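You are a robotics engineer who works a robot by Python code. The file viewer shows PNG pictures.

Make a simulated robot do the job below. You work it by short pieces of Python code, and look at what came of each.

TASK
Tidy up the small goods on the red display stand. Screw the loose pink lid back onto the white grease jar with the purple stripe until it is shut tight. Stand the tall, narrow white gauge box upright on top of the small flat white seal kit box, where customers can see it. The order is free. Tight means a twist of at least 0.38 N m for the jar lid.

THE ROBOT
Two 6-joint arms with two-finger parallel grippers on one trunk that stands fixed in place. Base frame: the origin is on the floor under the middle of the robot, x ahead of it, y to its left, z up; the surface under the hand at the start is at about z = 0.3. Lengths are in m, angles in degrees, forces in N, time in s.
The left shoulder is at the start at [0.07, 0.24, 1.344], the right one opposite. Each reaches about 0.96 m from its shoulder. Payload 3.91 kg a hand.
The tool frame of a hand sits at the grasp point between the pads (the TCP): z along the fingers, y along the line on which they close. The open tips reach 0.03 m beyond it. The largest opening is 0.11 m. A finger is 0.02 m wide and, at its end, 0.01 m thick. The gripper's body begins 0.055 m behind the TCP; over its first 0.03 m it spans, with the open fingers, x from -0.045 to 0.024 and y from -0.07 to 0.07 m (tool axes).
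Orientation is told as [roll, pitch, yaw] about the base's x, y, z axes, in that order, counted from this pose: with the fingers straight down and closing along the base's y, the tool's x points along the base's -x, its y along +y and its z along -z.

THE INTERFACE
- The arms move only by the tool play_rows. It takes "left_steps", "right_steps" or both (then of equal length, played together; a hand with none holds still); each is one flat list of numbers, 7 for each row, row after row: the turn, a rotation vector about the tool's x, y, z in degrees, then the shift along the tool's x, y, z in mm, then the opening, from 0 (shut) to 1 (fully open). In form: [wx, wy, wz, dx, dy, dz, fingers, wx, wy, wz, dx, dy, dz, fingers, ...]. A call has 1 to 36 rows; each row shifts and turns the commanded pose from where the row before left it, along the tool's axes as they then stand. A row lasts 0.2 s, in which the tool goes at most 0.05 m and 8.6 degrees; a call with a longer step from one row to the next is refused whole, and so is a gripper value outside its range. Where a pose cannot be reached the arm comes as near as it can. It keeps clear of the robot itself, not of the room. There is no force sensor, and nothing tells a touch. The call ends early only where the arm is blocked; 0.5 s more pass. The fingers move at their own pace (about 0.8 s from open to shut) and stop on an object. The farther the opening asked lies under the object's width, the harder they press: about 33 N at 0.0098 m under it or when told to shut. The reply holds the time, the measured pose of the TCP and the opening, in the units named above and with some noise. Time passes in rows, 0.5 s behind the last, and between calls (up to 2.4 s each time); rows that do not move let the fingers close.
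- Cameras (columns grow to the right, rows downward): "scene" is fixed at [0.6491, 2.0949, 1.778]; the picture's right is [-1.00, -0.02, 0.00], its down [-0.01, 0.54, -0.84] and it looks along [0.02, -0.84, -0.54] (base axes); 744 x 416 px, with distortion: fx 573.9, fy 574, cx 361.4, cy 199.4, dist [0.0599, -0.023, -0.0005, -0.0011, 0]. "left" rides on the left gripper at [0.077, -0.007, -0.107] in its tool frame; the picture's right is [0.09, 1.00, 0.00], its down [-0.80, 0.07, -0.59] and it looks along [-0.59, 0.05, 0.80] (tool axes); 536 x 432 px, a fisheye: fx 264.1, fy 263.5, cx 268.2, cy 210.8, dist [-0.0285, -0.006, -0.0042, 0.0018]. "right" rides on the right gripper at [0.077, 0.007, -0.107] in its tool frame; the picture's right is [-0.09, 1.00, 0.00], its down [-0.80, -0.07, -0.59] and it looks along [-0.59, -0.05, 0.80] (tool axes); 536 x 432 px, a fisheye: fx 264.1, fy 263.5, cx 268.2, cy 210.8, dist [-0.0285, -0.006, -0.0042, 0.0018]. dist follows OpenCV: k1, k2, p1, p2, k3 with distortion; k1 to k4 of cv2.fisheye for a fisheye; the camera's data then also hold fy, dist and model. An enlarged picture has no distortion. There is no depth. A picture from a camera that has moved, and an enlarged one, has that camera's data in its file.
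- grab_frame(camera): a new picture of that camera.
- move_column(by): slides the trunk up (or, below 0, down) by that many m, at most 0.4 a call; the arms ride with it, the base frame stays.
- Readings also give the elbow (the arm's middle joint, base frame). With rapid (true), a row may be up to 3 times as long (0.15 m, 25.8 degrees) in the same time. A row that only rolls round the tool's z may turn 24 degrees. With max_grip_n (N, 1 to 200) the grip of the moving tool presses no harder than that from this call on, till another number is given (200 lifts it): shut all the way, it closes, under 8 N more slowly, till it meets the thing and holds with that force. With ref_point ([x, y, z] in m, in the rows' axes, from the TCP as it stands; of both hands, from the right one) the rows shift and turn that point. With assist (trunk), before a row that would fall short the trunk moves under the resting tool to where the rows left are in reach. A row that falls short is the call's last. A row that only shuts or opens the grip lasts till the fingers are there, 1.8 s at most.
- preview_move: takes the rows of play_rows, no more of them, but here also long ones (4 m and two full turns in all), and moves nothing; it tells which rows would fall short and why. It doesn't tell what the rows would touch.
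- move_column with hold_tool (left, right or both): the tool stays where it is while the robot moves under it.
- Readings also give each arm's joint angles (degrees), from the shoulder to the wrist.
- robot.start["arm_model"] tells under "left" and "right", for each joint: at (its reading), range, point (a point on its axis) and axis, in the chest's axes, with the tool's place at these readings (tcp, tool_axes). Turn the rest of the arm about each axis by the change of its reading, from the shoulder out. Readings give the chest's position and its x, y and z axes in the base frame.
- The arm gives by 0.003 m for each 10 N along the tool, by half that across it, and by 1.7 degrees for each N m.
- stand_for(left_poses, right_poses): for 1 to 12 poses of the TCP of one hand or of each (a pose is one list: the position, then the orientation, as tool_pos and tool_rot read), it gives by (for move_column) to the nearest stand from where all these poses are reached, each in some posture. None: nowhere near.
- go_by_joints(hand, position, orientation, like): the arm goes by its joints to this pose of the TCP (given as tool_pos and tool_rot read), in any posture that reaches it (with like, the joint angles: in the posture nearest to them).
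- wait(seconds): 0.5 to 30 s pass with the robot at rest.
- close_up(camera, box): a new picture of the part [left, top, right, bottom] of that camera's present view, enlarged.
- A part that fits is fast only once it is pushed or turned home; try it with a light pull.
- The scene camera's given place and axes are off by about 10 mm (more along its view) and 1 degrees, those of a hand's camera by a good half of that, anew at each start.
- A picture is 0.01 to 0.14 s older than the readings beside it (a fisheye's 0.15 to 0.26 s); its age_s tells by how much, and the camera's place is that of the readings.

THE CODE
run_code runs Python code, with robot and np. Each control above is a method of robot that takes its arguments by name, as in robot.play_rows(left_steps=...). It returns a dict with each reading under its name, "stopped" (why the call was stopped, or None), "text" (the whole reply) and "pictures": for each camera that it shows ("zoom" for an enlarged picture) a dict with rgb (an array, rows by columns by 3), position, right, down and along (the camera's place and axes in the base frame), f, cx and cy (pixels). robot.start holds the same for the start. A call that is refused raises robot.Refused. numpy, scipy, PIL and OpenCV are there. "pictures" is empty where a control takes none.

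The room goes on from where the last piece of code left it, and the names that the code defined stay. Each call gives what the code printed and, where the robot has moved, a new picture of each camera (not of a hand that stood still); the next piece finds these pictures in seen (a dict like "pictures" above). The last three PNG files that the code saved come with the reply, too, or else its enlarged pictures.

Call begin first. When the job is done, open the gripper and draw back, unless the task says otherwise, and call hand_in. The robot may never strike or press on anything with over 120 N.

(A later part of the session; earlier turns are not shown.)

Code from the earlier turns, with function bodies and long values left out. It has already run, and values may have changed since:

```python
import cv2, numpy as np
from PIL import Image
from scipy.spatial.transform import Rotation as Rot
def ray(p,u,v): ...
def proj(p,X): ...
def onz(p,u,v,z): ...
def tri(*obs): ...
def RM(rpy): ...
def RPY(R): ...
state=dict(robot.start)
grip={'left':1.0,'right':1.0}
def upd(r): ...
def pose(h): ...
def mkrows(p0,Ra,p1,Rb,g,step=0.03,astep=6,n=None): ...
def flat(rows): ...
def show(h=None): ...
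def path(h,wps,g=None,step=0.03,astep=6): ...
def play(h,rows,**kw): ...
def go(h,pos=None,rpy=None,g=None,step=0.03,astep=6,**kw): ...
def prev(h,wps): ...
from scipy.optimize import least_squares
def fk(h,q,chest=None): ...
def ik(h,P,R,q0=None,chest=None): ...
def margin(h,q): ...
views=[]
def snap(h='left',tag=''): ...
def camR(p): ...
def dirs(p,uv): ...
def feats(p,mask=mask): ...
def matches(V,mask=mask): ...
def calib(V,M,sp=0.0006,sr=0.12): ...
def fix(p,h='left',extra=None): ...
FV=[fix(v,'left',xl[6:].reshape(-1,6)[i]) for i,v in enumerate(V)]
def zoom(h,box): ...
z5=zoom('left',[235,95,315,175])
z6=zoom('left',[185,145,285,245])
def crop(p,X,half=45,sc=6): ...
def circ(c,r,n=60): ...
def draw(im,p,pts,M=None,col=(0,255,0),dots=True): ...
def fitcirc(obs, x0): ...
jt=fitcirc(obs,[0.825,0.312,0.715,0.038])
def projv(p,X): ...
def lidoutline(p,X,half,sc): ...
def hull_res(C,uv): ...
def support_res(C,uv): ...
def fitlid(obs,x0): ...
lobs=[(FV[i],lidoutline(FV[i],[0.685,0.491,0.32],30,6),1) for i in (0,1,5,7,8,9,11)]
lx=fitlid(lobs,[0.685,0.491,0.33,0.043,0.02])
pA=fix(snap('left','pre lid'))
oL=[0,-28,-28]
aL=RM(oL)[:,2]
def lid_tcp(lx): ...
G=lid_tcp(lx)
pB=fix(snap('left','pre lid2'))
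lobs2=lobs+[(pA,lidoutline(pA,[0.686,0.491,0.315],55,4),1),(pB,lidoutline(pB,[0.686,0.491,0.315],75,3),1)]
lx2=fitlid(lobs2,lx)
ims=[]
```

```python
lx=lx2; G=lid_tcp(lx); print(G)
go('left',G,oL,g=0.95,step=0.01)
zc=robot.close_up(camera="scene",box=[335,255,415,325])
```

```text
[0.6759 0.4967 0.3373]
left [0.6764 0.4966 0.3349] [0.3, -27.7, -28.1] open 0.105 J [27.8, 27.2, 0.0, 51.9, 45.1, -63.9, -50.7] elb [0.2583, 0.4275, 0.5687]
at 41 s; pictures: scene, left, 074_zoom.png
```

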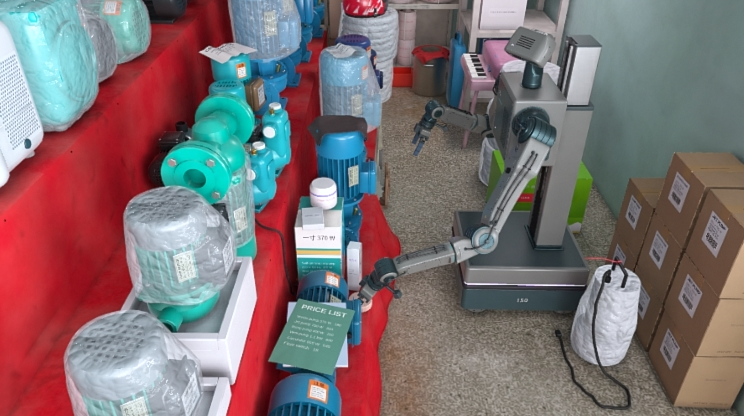

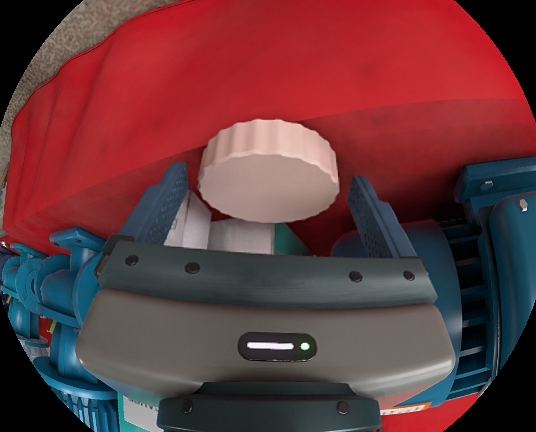

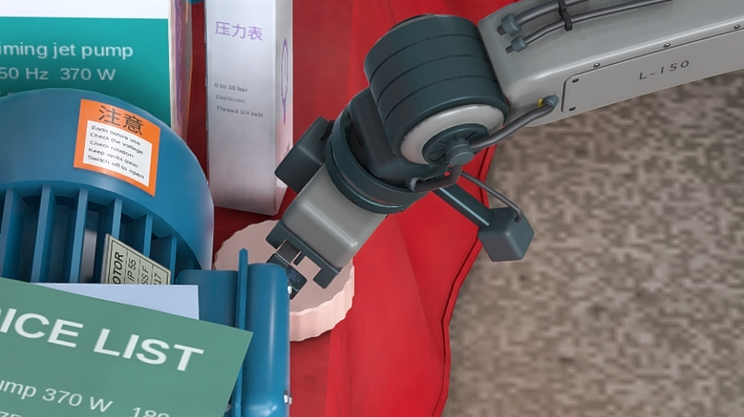

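```python
def rel(h,d=(0,0,0),g=None,n=1,**kw):
    p,R=pose(h); g=grip[h] if g is None else g
    r=play(h,mkrows(p,R,p+np.array(d,float),R,g,n=n),**kw); show(h); return r
rel('left',(0,0,0.0015))
rel('left',g=0.0,max_grip_n=25)
upd(robot.wait(seconds=0.8)); show('left')
pG=fix(snap('left','lid gripped')); TG=pose('left')
lg=fitlid([(pG,lidoutline(pG,[0.686,0.491,0.315],90,3),1)],lx)
im,Mx=crop(pG,[0.686,0.491,0.315],100,5)
draw(im,pG,circ(lx[:3],lx[3]),Mx); draw(im,pG,circ(lx[:3]-[0,0,lx[4]],lx[3]),Mx,(0,0,255)); Image.fromarray(im).save('lid.png')
```

```text
left [0.6768 0.4956 0.337 ] [0.3, -27.7, -28.0] open 0.105 J [27.9, 27.2, 0.0, 52.1, 45.0, -64.1, -50.5] elb [0.2583, 0.4275, 0.5687]
left [0.6753 0.4962 0.3367] [0.5, -27.9, -28.0] open 0.0844 J [27.6, 27.3, 0.0, 52.3, 45.3, -63.8, -50.5] elb [0.2559, 0.4257, 0.5646]
left [0.6751 0.4963 0.3366] [0.5, -27.9, -28.0] open 0.0844 J [27.5, 27.3, 0.0, 52.4, 45.3, -63.8, -50.5] elb [0.2559, 0.4257, 0.5646]
lid [ 7.1796 -2.5124 -3.321   2.2232  1.3637] 11.47
at 44 s; pictures: scene, left, lid.png
```

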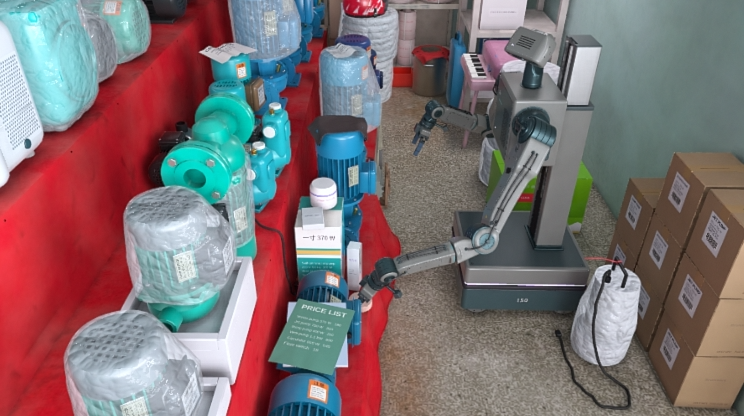

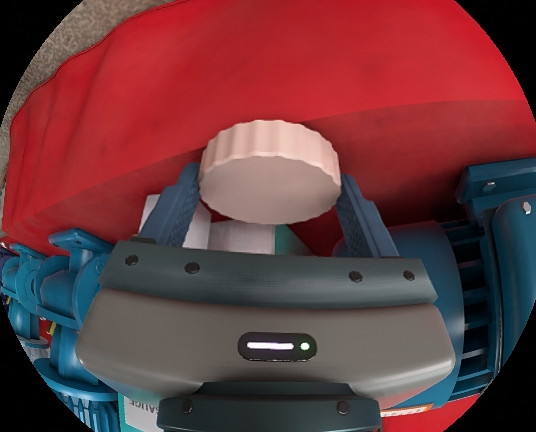

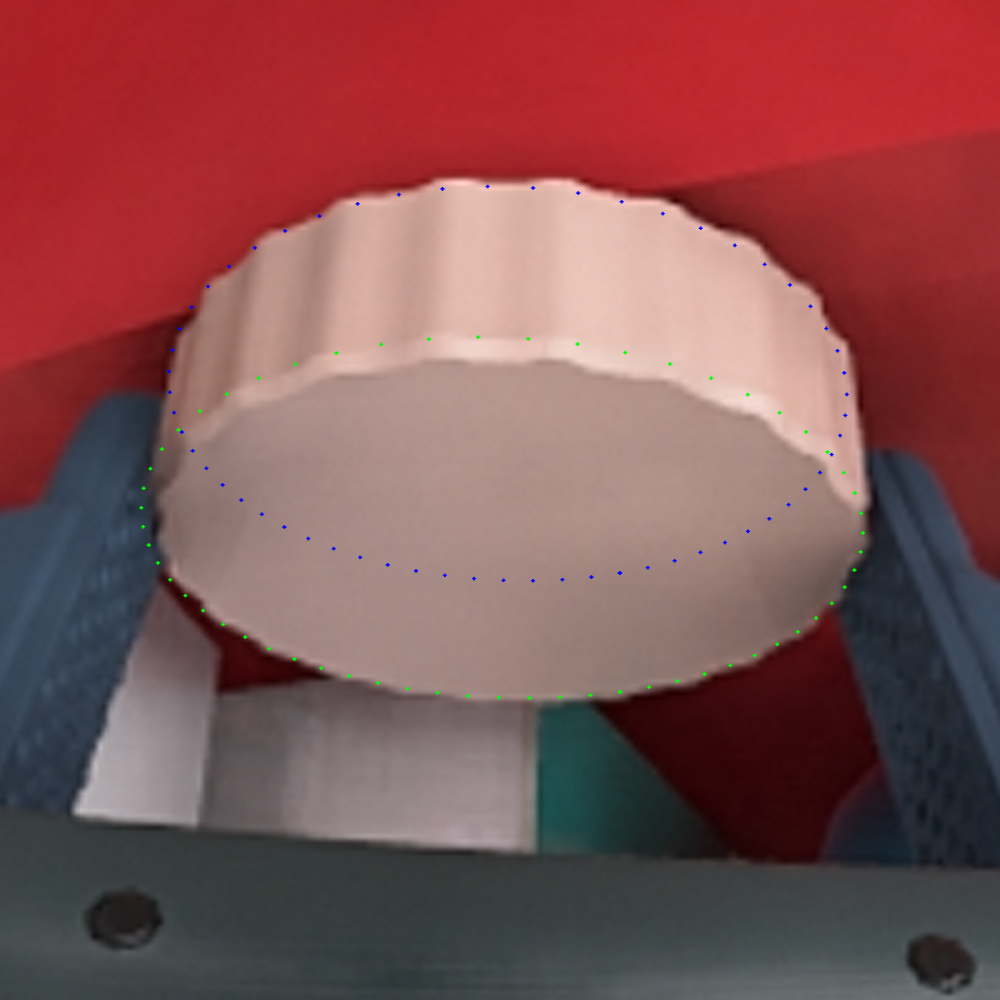

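```python
lidT=TG[1].T@(np.array([lx[0],lx[1],lx[2]-lx[4]])-TG[0]); print(lidT); lidT[1]=0
lidN=TG[1].T@np.array([0,0,1.]); print(lidN)
rel('left',(-0.004,0.002,0.02),n=3)
go('left',[0.61,0.53,0.48],oL,step=0.02)
r=upd(robot.move_column(by=0.12)); show(); print(state['chest position'])
def inhand(p,T,name='lid.png',extra=None):
    c=T[0]+T[1]@lidT; n=T[1]@lidN
    Rl=Rot.align_vectors([n],[[0,0,1]])[0].as_matrix()
    im,Mx=crop(p,c+0.005*n,100,5)
    draw(im,p,c+circ([0,0,0],0.043)@Rl.T,Mx,(0,0,255)); draw(im,p,c+circ([0,0,0.0197],0.043)@Rl.T,Mx)
    if extra is not None: draw(im,p,extra,Mx,(255,255,0))
    Image.fromarray(im).save(name); print('lid bottom',c,'normal',n)
p=fix(snap('left','lid lifted')); inhand(p,pose('left'))
```

```text
[0.0048 0.0004 0.0348]
[-0.4679  0.0077 -0.8837]
left [0.6715 0.4963 0.3564] [0.5, -27.9, -28.0] open 0.0844 J [26.4, 28.5, 0.0, 56.9, 45.5, -66.5, -47.9] elb [0.2489, 0.4338, 0.5664]
left [0.6115 0.5318 0.4815] [0.1, -28.1, -28.3] open 0.0844 J [17.2, 43.2, 0.0, 80.8, 57.5, -77.0, -35.1] elb [0.178, 0.5198, 0.6026]
left [0.6118 0.5329 0.6007] [0.1, -28.1, -28.3] open 0.0844 J [17.2, 43.3, 0.0, 80.9, 57.6, -77.0, -35.0] elb [0.1784, 0.5191, 0.72]
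right [ 0.4401 -0.3614  0.6542] [0.2, -21.9, 0.1] open 0.1099 J [-3.7, 39.7, 0.0, 130.5, 35.5, -96.8, 24.7] elb [0.0699, -0.503, 0.6802]
[0.0023, 0.0005, 0.9978]
lid bottom [0.6225 0.5272 0.5678] normal [-0.0001  0.0071  1.    ]
at 49 s; pictures: scene, right, left, lid.png
```

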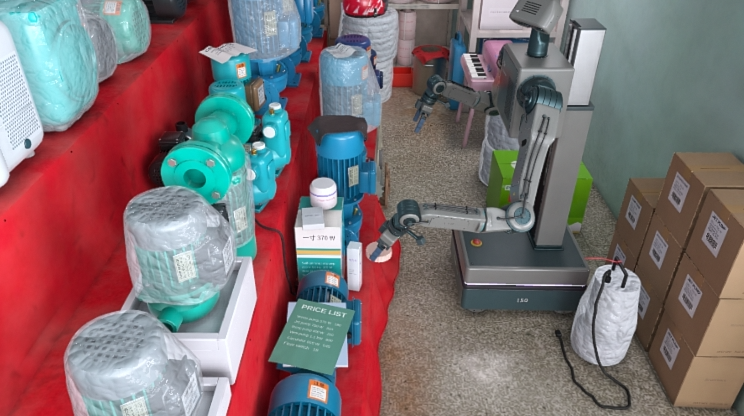

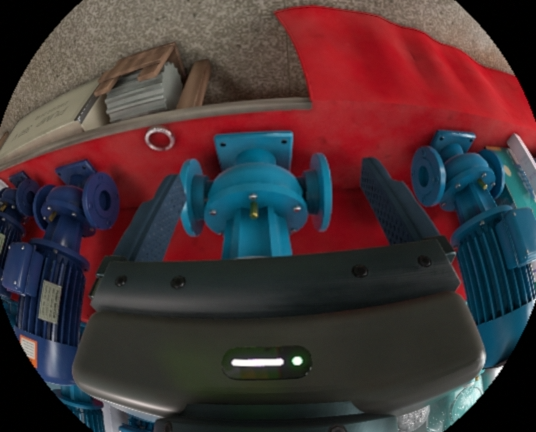

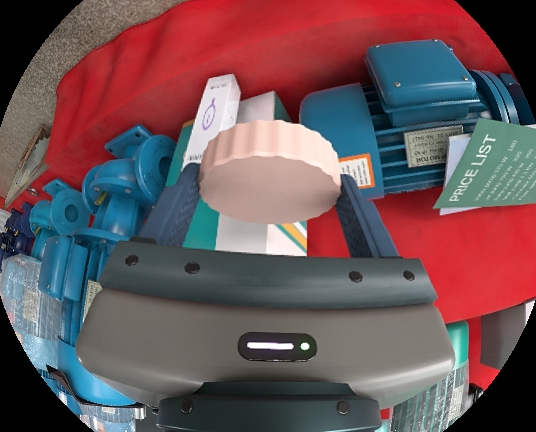

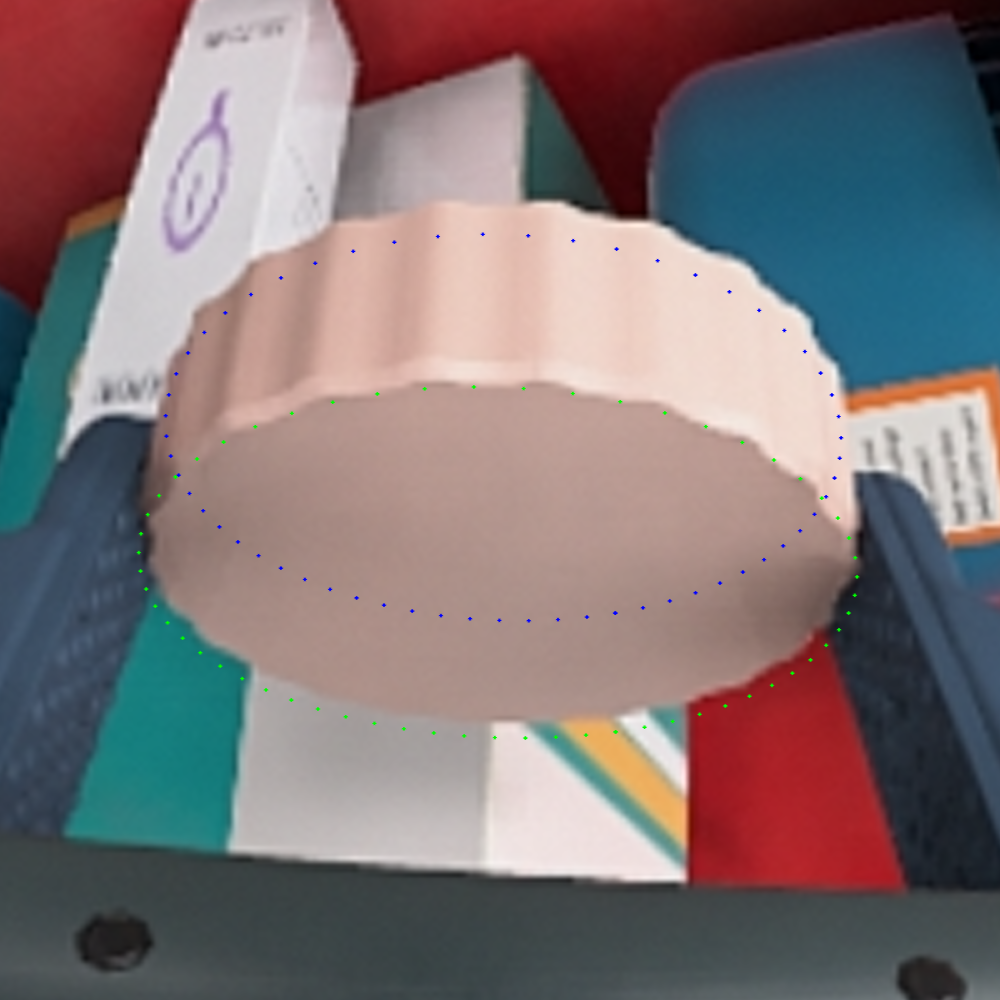

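```python
for v in views:
    P,R=v['tool']; print(v['tag'][:14].ljust(14),(R.T@(v['position']-P)*1000).round(1),(R.T@v['along']).round(4),(R.T@v['right']).round(4))
r=robot.grab_frame(camera='left'); print(r['text']); print(r.keys())
for i in range(5):
    r=robot.wait(seconds=0.5); print(r['left_tool_pos'],r['left_tool_rot'],r['left_joint angles'],r['chest position'], robot.grab_frame(camera='left')['pictures']['left']['position'])
```

```text
start          [  76.7   -5.4 -106.8] [-0.5926  0.0507  0.804 ] [0.0871 0.9962 0.0013]
high           [  78.4   -7.1 -106.3] [-0.5907  0.0531  0.8051] [ 0.0894  0.996  -0.    ]
tilt high      [  78.    -6.4 -106.6] [-0.5934  0.0514  0.8032] [0.0879 0.9961 0.0013]
tilt low       [  77.8   -7.1 -107.1] [-0.5899  0.0539  0.8058] [ 0.0905  0.9959 -0.0004]
[0.68, 0.42, 0 [  77.8   -6.1 -108.4] [-0.592   0.0503  0.8045] [0.0875 0.9962 0.002 ]
[0.74, 0.42, 0 [  79.5   -8.  -107.7] [-0.5913  0.0534  0.8047] [ 0.0875  0.9962 -0.0018]
[0.78, 0.46, 0 [  78.5   -6.6 -107.6] [-0.5922  0.0529  0.8041] [ 0.0877  0.9962 -0.0011]
[0.74, 0.46, 0 [  79.2   -6.3 -106.7] [-0.593   0.0549  0.8034] [ 0.0881  0.9961 -0.003 ]
[0.7, 0.42, 0. [  77.4   -6.2 -106.3] [-0.5905  0.052   0.8053] [ 0.0871  0.9962 -0.0005]
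[0.7, 0.45, 0. [  77.3   -6.3 -105.8] [-0.5916  0.0533  0.8045] [ 0.0869  0.9963 -0.002 ]
[0.62, 0.42, 0 [  78.    -6.7 -107.6] [-0.5948  0.0514  0.8023] [0.0875 0.9961 0.0012]
[0.6, 0.52, 0. [  79.    -7.4 -105.6] [-0.5924  0.0525  0.8039] [ 0.0883  0.9961 -0.0002]
pre lid        [  78.2   -7.5 -107.4] [-0.5935  0.0552  0.803 ] [ 0.0898  0.9959 -0.002 ]
pre lid2       [  77.5   -7.5 -106.2] [-0.5915  0.0537  0.8045] [ 0.0891  0.996  -0.0012]
lid gripped    [  77.2   -6.2 -106.8] [-0.5955  0.05    0.8019] [0.0849 0.9964 0.001 ]
lid lifted     [  79.3   -8.  -106.3] [-0.5923  0.0533  0.8039] [ 0.0889  0.996  -0.0006]
taken
dict_keys(['stopped', 'text', 'taken', 'pictures'])
[0.6099, 0.5327, 0.601] [0.1, -28.1, -28.3] [17.2, 43.4, 0.0, 80.9, 57.7, -77.1, -35.0] [0.0022, 0.0005, 0.9977] [0.5023 0.5827 0.6581]
[0.6099, 0.5327, 0.6011] [0.1, -28.1, -28.3] [17.2, 43.4, 0.0, 80.9, 57.7, -77.1, -34.9] [0.0022, 0.0005, 0.9977] [0.5023 0.5828 0.6582]
[0.6099, 0.5327, 0.6012] [0.1, -28.1, -28.3] [17.2, 43.4, 0.0, 80.9, 57.7, -77.1, -34.9] [0.0022, 0.0005, 0.9977] [0.5023 0.5828 0.6582]
[0.6099, 0.5327, 0.6012] [0.1, -28.1, -28.3] [17.2, 43.4, 0.0, 80.9, 57.7, -77.1, -34.9] [0.0022, 0.0005, 0.9977] [0.5023 0.5828 0.6583]
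[0.6099, 0.5327, 0.6012] [0.1, -28.1, -28.3] [17.2, 43.4, 0.0, 80.9, 57.7, -77.1, -34.9] [0.0022, 0.0005, 0.9977] [0.5023 0.5828 0.6583]
at 52 s; pictures: scene
```

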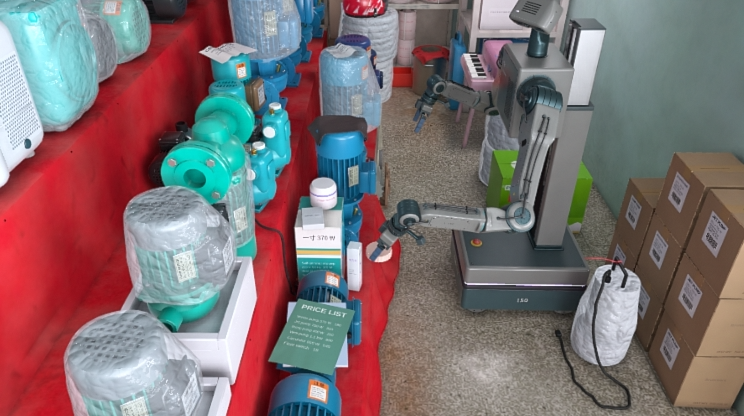

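```python
MT={}
MT['left']=(np.mean([v['tool'][1].T@(v['position']-v['tool'][0]) for v in views if v['hand']=='left'],0),Rot.from_matrix([v['tool'][1].T@camR(v) for v in views if v['hand']=='left']).mean().as_matrix())
print(MT['left'])
def toolcam(p,h='left'):
    q=dict(p); q['position']=MT[h][0]; q['right'],q['down'],q['along']=MT[h][1].T; return fix(q,h)
def camtool(p,h='left'):
    R=camR(p)@MT[h][1].T; return np.array(p['position'])-R@MT[h][0],R
zraw=robot.close_up(camera='left',box=[185,90,355,255])['pictures']['zoom']; zt=toolcam(zraw)
f=np.array(zt['rgb']).astype(float); f=cv2.GaussianBlur(f,(0,0),0.8)
m=((f[...,0]-f[...,2]>14)&(f[...,0]-f[...,2]<75)&(f[...,1]>0.62*f[...,0])&(f[...,0]-f[...,1]>10)).astype(np.uint8)
m=cv2.morphologyEx(m,cv2.MORPH_OPEN,np.ones((7,7))); n,lab=cv2.connectedComponents(m); m=(lab==lab[270,268]).astype(np.uint8)
c=max(cv2.findContours(m,cv2.RETR_EXTERNAL,cv2.CHAIN_APPROX_NONE)[0],key=len)[::8,0].astype(float)
Rl=Rot.align_vectors([lidN],[[0,0,1]])[0].as_matrix()
def lidpts(c,Rl): return np.vstack([c+circ([0,0,0],0.043,120)@Rl.T,c+circ([0,0,0.019],0.043,120)@Rl.T,c+circ([0,0,0.0207],0.0415,120)@Rl.T])
s=least_squares(lambda x:support_res(projv(zt,lidpts(x,Rl)),c),lidT,x_scale=0.001,loss='soft_l1',f_scale=1.5); print(s.x,lidT,np.median(np.abs(s.fun)))
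im=np.array(zt['rgb']).astype(np.uint8).copy(); draw(im,zt,lidpts(s.x,Rl)[::2])
for q in c: cv2.circle(im,(int(q[0]),int(q[1])),1,(0,0,255),-1)
Image.fromarray(im).save('lid.png'); lidT_fit=s.x
```

```text
(array([ 0.0781, -0.0068, -0.1068]), array([[ 0.088 , -0.8009, -0.5923],
       [ 0.9961,  0.0705,  0.0526],
       [-0.0004, -0.5946,  0.804 ]]))
[0.0065 0.0012 0.0341] [0.0048 0.     0.0348] 1.9587028982167283
at 52 s; pictures: lid.png
```

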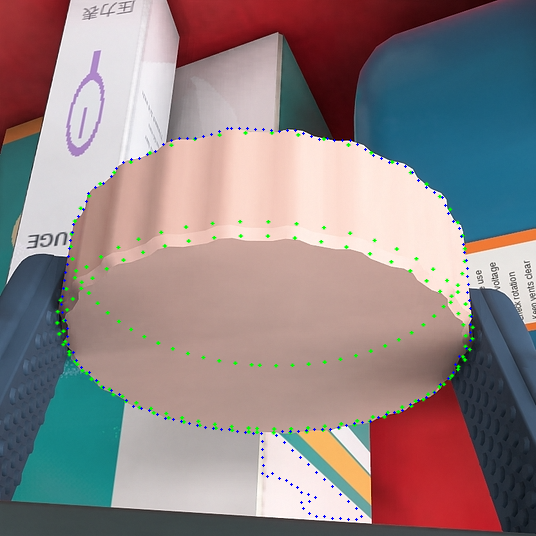

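```python
lidT=lidT_fit
ims=[]
for i in (1,2,5,7,10,4):
    im=cv2.resize(np.array(FV[i]['rgb']).astype(np.uint8)[:, :330],None,fx=2,fy=2); Mx=np.array([[2,0,.5],[0,2,.5]])
    for z,col in ((0.60,(255,255,0)),(0.72,(0,255,0)),(0.80,(255,0,255))):
        draw(im,FV[i],circ([0.775,0.125,z],0.098),Mx,col)
    ims.append(im)
Image.fromarray(np.vstack([np.hstack(ims[:3]),np.hstack(ims[3:])])).save('motor.png')
```

```text
at 52 s; pictures: motor.png
```

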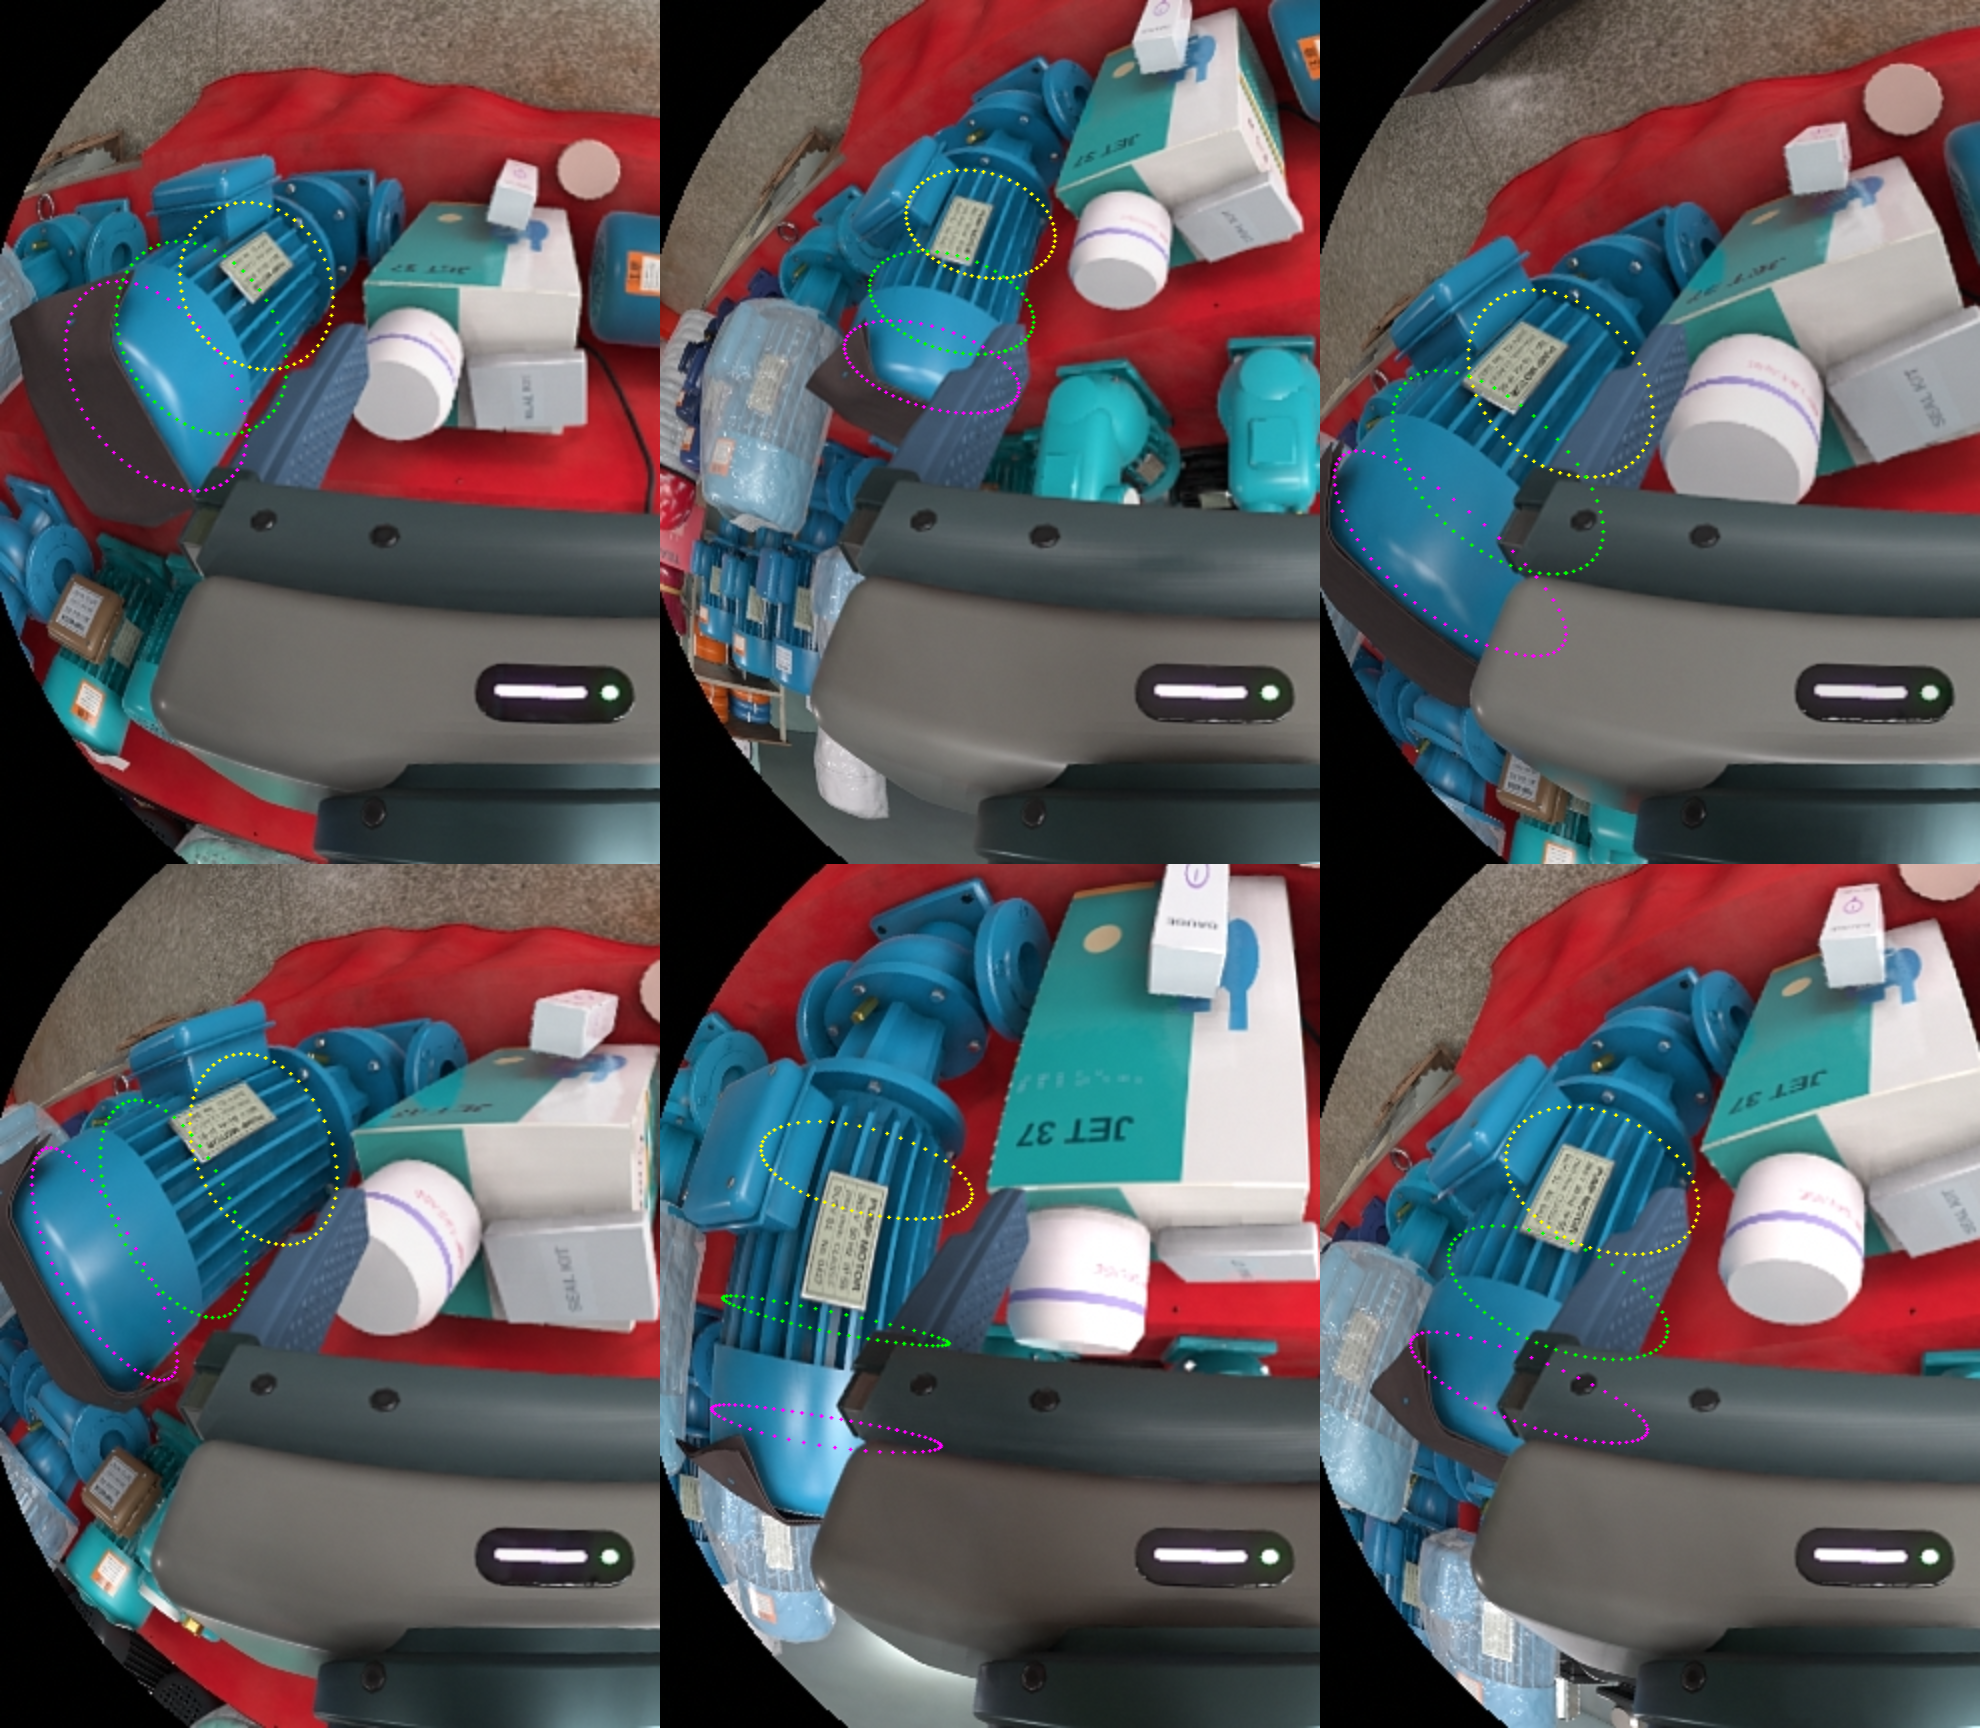

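```python
def Rz(a): return Rot.from_euler('z',a,degrees=True).as_matrix()
def lidpose(c,yaw):
    R=Rz(yaw+28)@TG[1]; return np.array(c)-R@lidT,R
for yaw in (0,-10,-40,-60,-70):
    P,R=lidpose([jt[0],jt[1],0.71],yaw); print(yaw,P,ik('left',P,R))
w=[lidpose([0.64,0.50,0.77],-20),lidpose([0.78,0.35,0.77],-10),lidpose([jt[0],jt[1],0.76],-10),lidpose([jt[0],jt[1],jt[2]+0.02],-10)]
r=prev('left',w)
if 'every row' in r['text']:
    play('left',path('left',w[:3],step=0.025)); play('left',path('left',w[3:],step=0.008)); show('left')
    def look(box=[170,70,370,260],name='lid.png'):
        zr=robot.close_up(camera='left',box=box)['pictures']['zoom']; z=fix(zr); T=camtool(zr)
        c=T[0]+T[1]@lidT; print('cam-tool',T[0],RPY(T[1]),'lid bottom',c,'n',T[1]@lidN)
        im=cv2.resize(np.array(z['rgb']).astype(np.uint8),None,fx=2,fy=2,interpolation=cv2.INTER_CUBIC); Mx=np.array([[2,0,.5],[0,2,.5]])
        draw(im,z,circ(jt[:3],jt[3]),Mx); draw(im,z,circ(jt[:3]-[0,0,0.015],0.048),Mx,(255,0,0)); draw(im,z,circ(jt[:3]-[0,0,0.085],0.048),Mx,(0,0,255))
        Image.fromarray(im).save(name); return z,T
    z,T=look()
    zs=robot.close_up(camera="scene",box=[285,150,365,220])['pictures']['zoom']; Image.fromarray(zs['rgb']).save('sc.png')
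```

```text
0 [0.8155 0.3106 0.7432] (array([ 51.4,   7.1,   0. ,  66.1,   6.1, -89.8,  -2.8]), 0.0, array([0.399, 0.289, 0.761]))
-10 [0.8154 0.3124 0.7432] (array([ 51.8,   8.8,   0. ,  65.2,  12.3, -89.9, -12.5]), 0.0, array([0.399, 0.301, 0.764]))
-40 [0.817  0.3175 0.7432] (array([ 55.8,  12.5,   0. ,  56.3,  27.5, -92.4, -42.9]), 0.0, array([0.411, 0.327, 0.791]))
-60 [0.8194 0.3202 0.7432] (array([ 61.5,  13.5,   0. ,  44.6,  32.8, -95.3, -64.8]), 0.0, array([0.429, 0.333, 0.827]))
-70 [0.8209 0.3212 0.7432] (array([ 65.7,  13.5,   0. ,  36.2,  33.4, -96.4, -76.4]), 0.0, array([0.44 , 0.334, 0.853]))
every row is in reach
left [0.8143 0.311  0.7676] [0.8, -27.8, -10.3] open 0.0844 J [53.2, 8.6, 0.0, 67.4, 11.9, -93.3, -12.2] elb [0.4071, 0.3012, 0.7722]
cam-tool [0.8153 0.3114 0.7676] [  0.5656 -27.7652 -10.2053] lid bottom [0.8256 0.3111 0.7344] n [ 0.0021 -0.0014  1.    ]
at 58 s; pictures: scene, left, lid.png, sc.png
```

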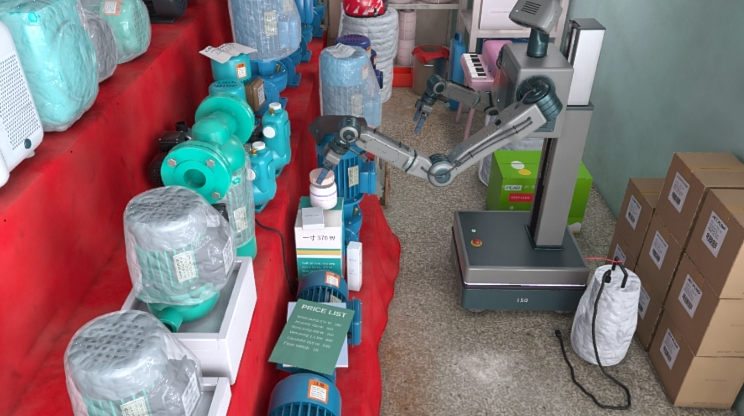

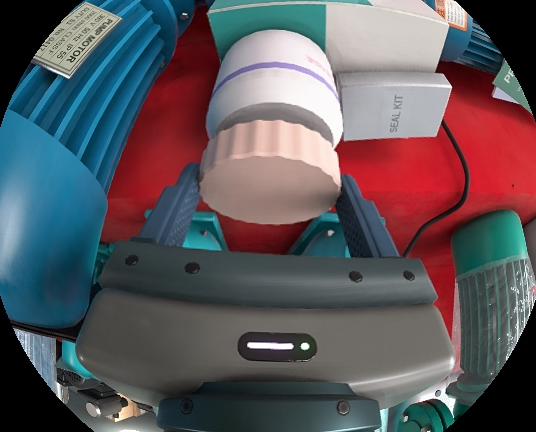

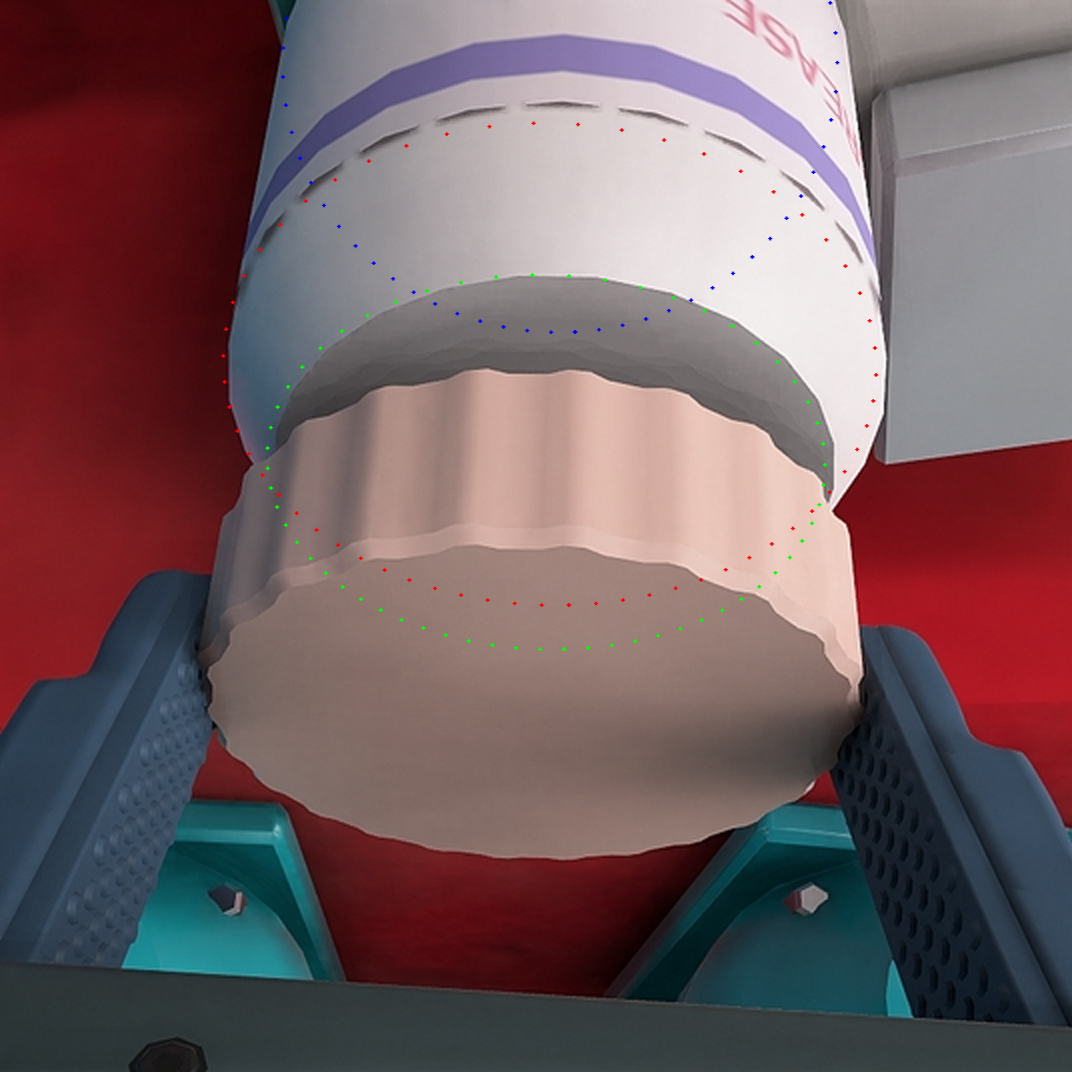

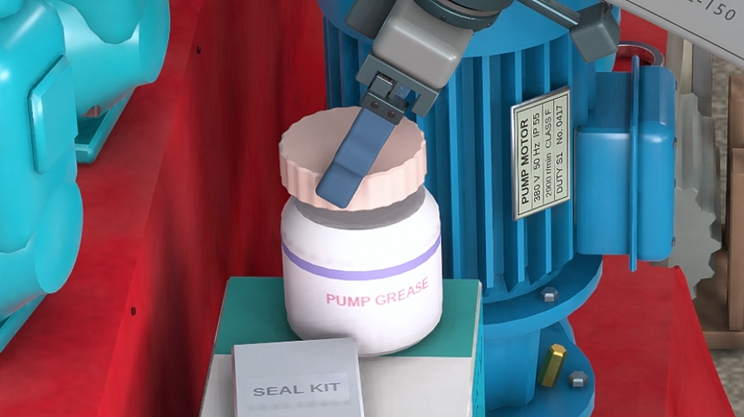

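```python
rel('left',(-0.003,0.0022,-0.010),n=3)
upd(robot.wait(seconds=0.5))
z,T=look()
zs=robot.close_up(camera="scene",box=[290,165,355,215])['pictures']['zoom']
im=cv2.resize(np.array(zs['rgb']).astype(np.uint8),None,fx=2,fy=2,interpolation=cv2.INTER_CUBIC); Image.fromarray(im).save('sc.png'); print(zs['f'],zs['cx'],zs['cy'])
```

```text
left [0.8141 0.3134 0.7583] [0.7, -27.8, -10.2] open 0.0844 J [52.1, 8.9, 0.0, 67.9, 12.3, -92.7, -12.2] elb [0.4036, 0.3005, 0.7636]
cam-tool [0.8126 0.3133 0.7582] [  0.5579 -27.7528 -10.2616] lid bottom [0.8229 0.313  0.725 ] n [ 0.0024 -0.0013  1.    ]
4780.5 695.6 286.7
at 59 s; pictures: scene, left, lid.png, sc.png
```

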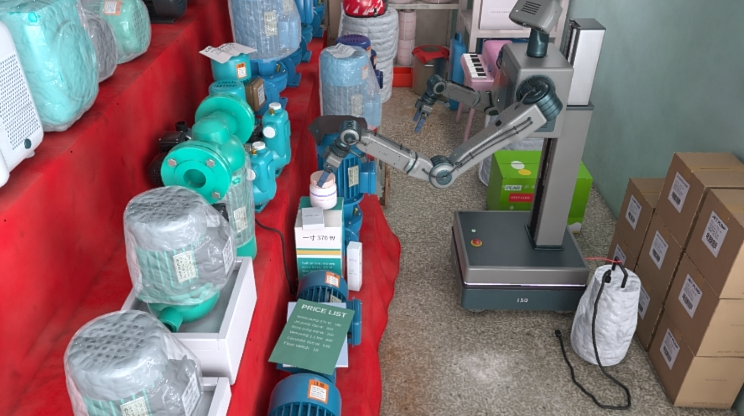

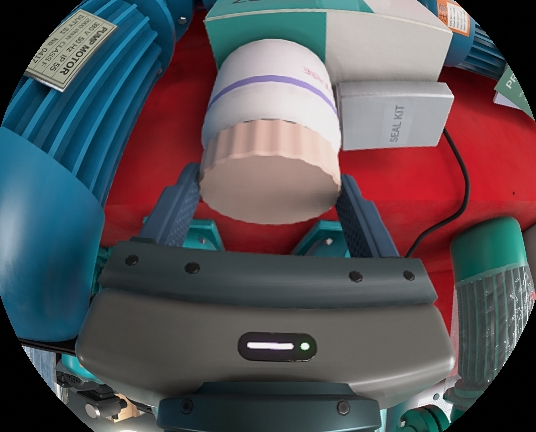

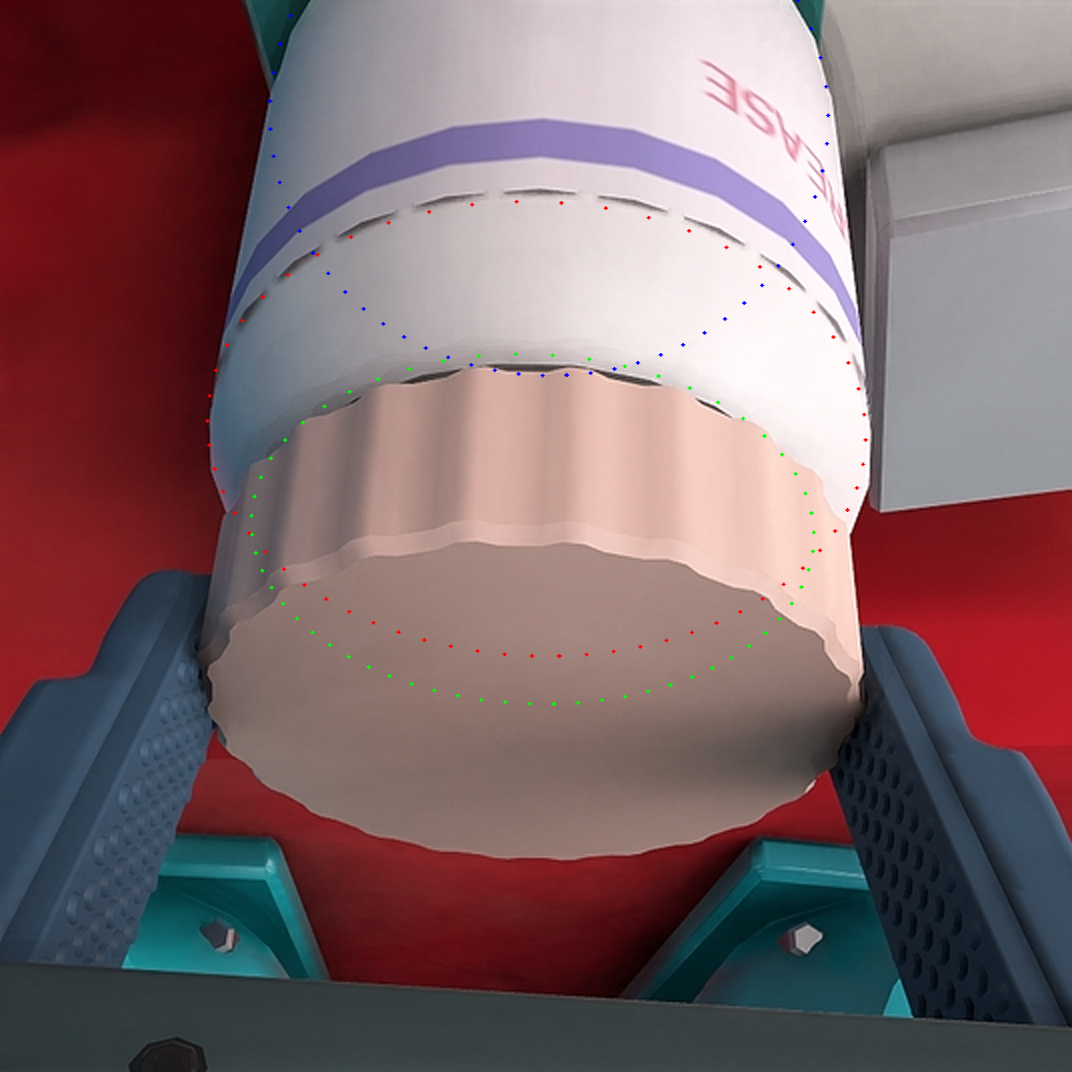

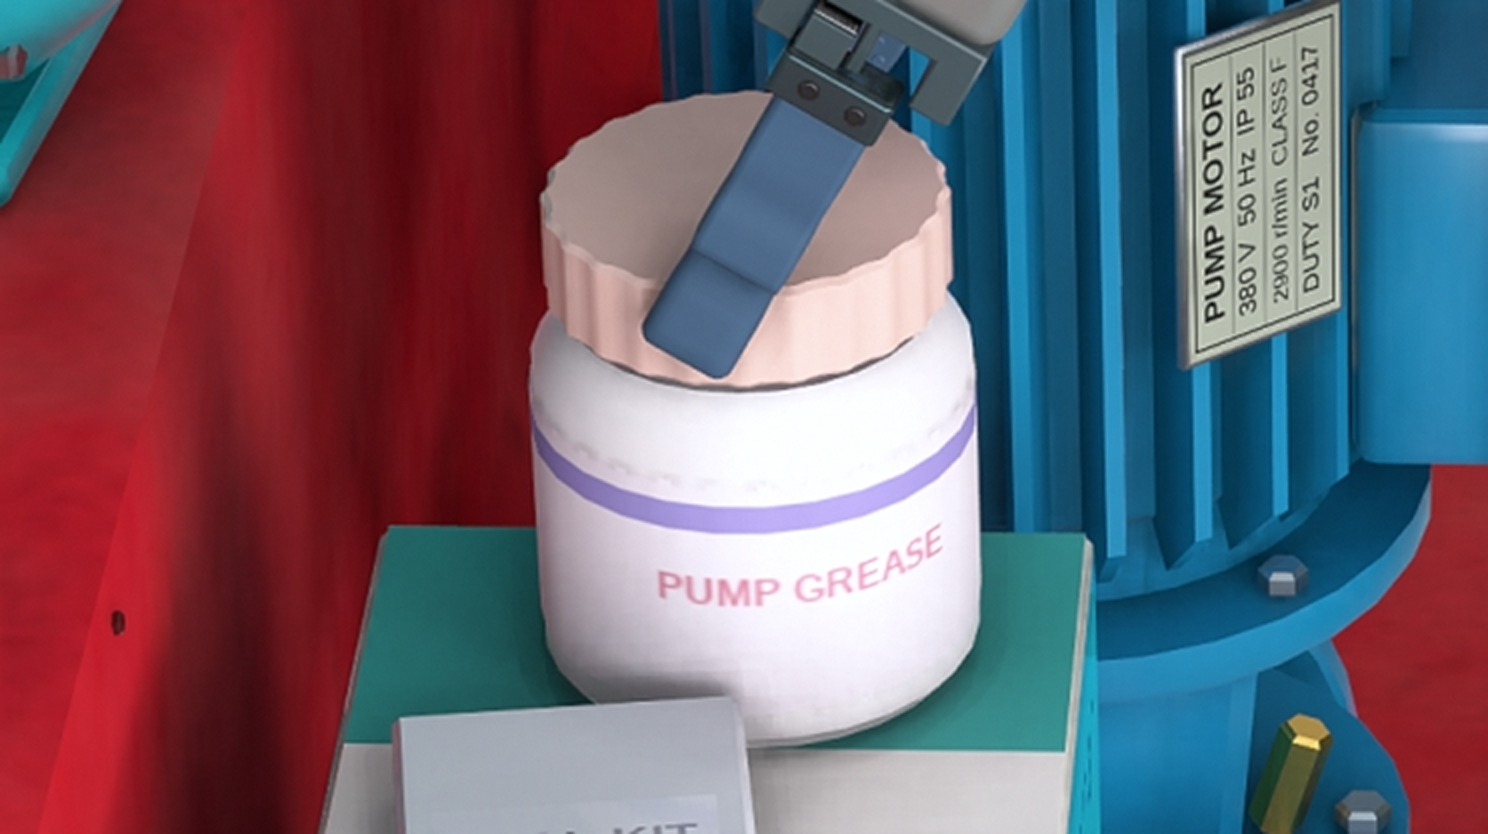

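```python
def rd(h='left'):
    p=robot.grab_frame(camera=h)['pictures'][h]; T=camtool(p,h)
    print(' tool',np.array(state[h+'_tool_pos']),state[h+'_tool_rot'],'cam',T[0],RPY(T[1]).round(2),'open',state[h+'_opening']); return p,T
def relq(h,d=(0,0,0),g=None,n=1,**kw):
    p,R=pose(h); g=grip[h] if g is None else g
    return play(h,mkrows(p,R,p+np.array(d,float),R,g,n=n),**kw)
ims=[]
for k in range(5):
    relq('left',(0,0,-0.0025),n=2); upd(robot.wait(seconds=0.5)); p,T=rd()
    ims.append(np.array(robot.close_up(camera="scene",box=[300,168,345,212])['pictures']['zoom']['rgb'])[:,190:560])
Image.fromarray(np.hstack(ims)).save('sc.png')
```

```text
tool [0.814  0.3135 0.7583] [0.8, -27.9, -10.2] cam [0.8126 0.3131 0.7581] [  0.61 -27.8  -10.27] open 0.0843
 tool [0.8141 0.3135 0.7581] [0.6, -28.2, -10.3] cam [0.8118 0.3125 0.7585] [  0.75 -28.19 -10.3 ] open 0.0843
 tool [0.814  0.3135 0.7581] [0.8, -28.3, -10.2] cam [0.813  0.3137 0.7578] [  0.71 -28.37 -10.28] open 0.0843
 tool [0.8138 0.3135 0.7579] [0.8, -28.7, -10.4] cam [0.8129 0.3132 0.7578] [  0.83 -28.62 -10.44] open 0.0843
 tool [0.8137 0.3135 0.7579] [0.8, -28.9, -10.4] cam [0.8118 0.3133 0.7585] [  0.74 -28.89 -10.33] open 0.0843
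at 65 s; pictures: scene, sc.png
```

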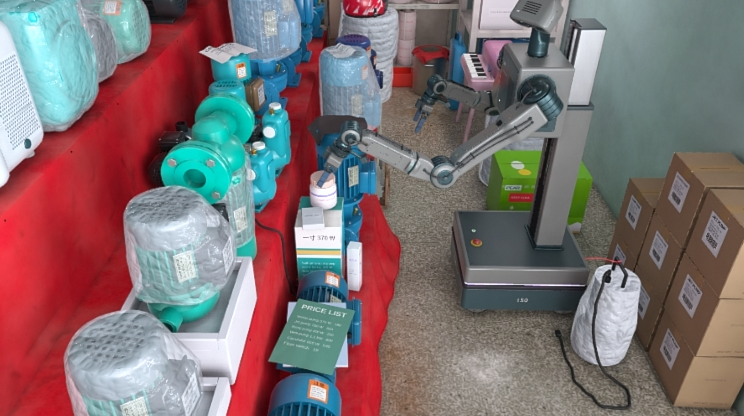

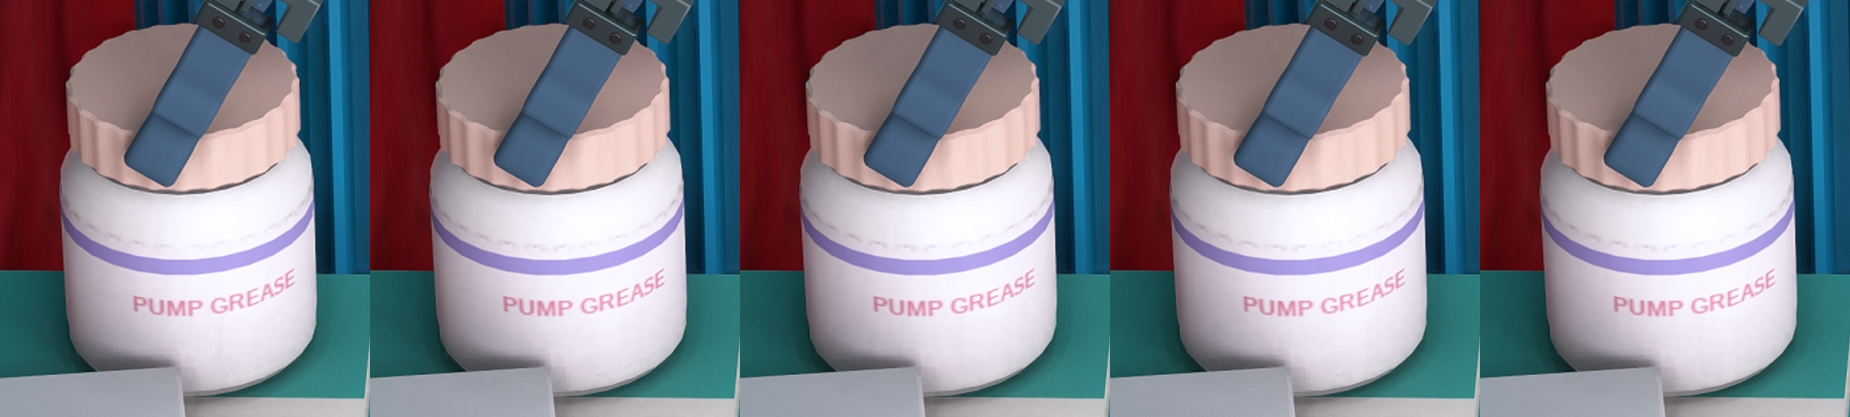

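```python
for k in range(5):
    relq('left',(0,0,0.0025),n=2); upd(robot.wait(seconds=0.5)); p,T=rd()
    if state['left_tool_pos'][2]>0.7597: break
z,T=look()
zs=robot.close_up(camera="scene",box=[290,165,355,215])['pictures']['zoom']
im=cv2.resize(np.array(zs['rgb']).astype(np.uint8),None,fx=2,fy=2,interpolation=cv2.INTER_CUBIC); Image.fromarray(im).save('sc.png')
```

```text
tool [0.8137 0.3135 0.7579] [0.8, -28.9, -10.4] cam [0.8117 0.3134 0.7585] [  0.74 -28.91 -10.34] open 0.0843
 tool [0.8138 0.3136 0.7579] [0.9, -28.7, -10.4] cam [0.8128 0.3143 0.7576] [  0.76 -28.63 -10.4 ] open 0.0843
 tool [0.8138 0.3136 0.758 ] [0.7, -28.5, -10.4] cam [0.8124 0.3138 0.7588] [  0.75 -28.51 -10.4 ] open 0.0843
 tool [0.8139 0.3136 0.758 ] [0.6, -28.2, -10.4] cam [0.8123 0.3144 0.7578] [  0.74 -28.29 -10.42] open 0.0842
 tool [0.8139 0.3135 0.7581] [0.6, -28.0, -10.3] cam [0.8133 0.3132 0.7576] [  0.56 -28.01 -10.34] open 0.0842
cam-tool [0.8133 0.3132 0.7576] [  0.5585 -28.0146 -10.3426] lid bottom [0.8237 0.3129 0.7244] n [-0.0021 -0.0005  1.    ]
at 71 s; pictures: scene, lid.png, sc.png
```

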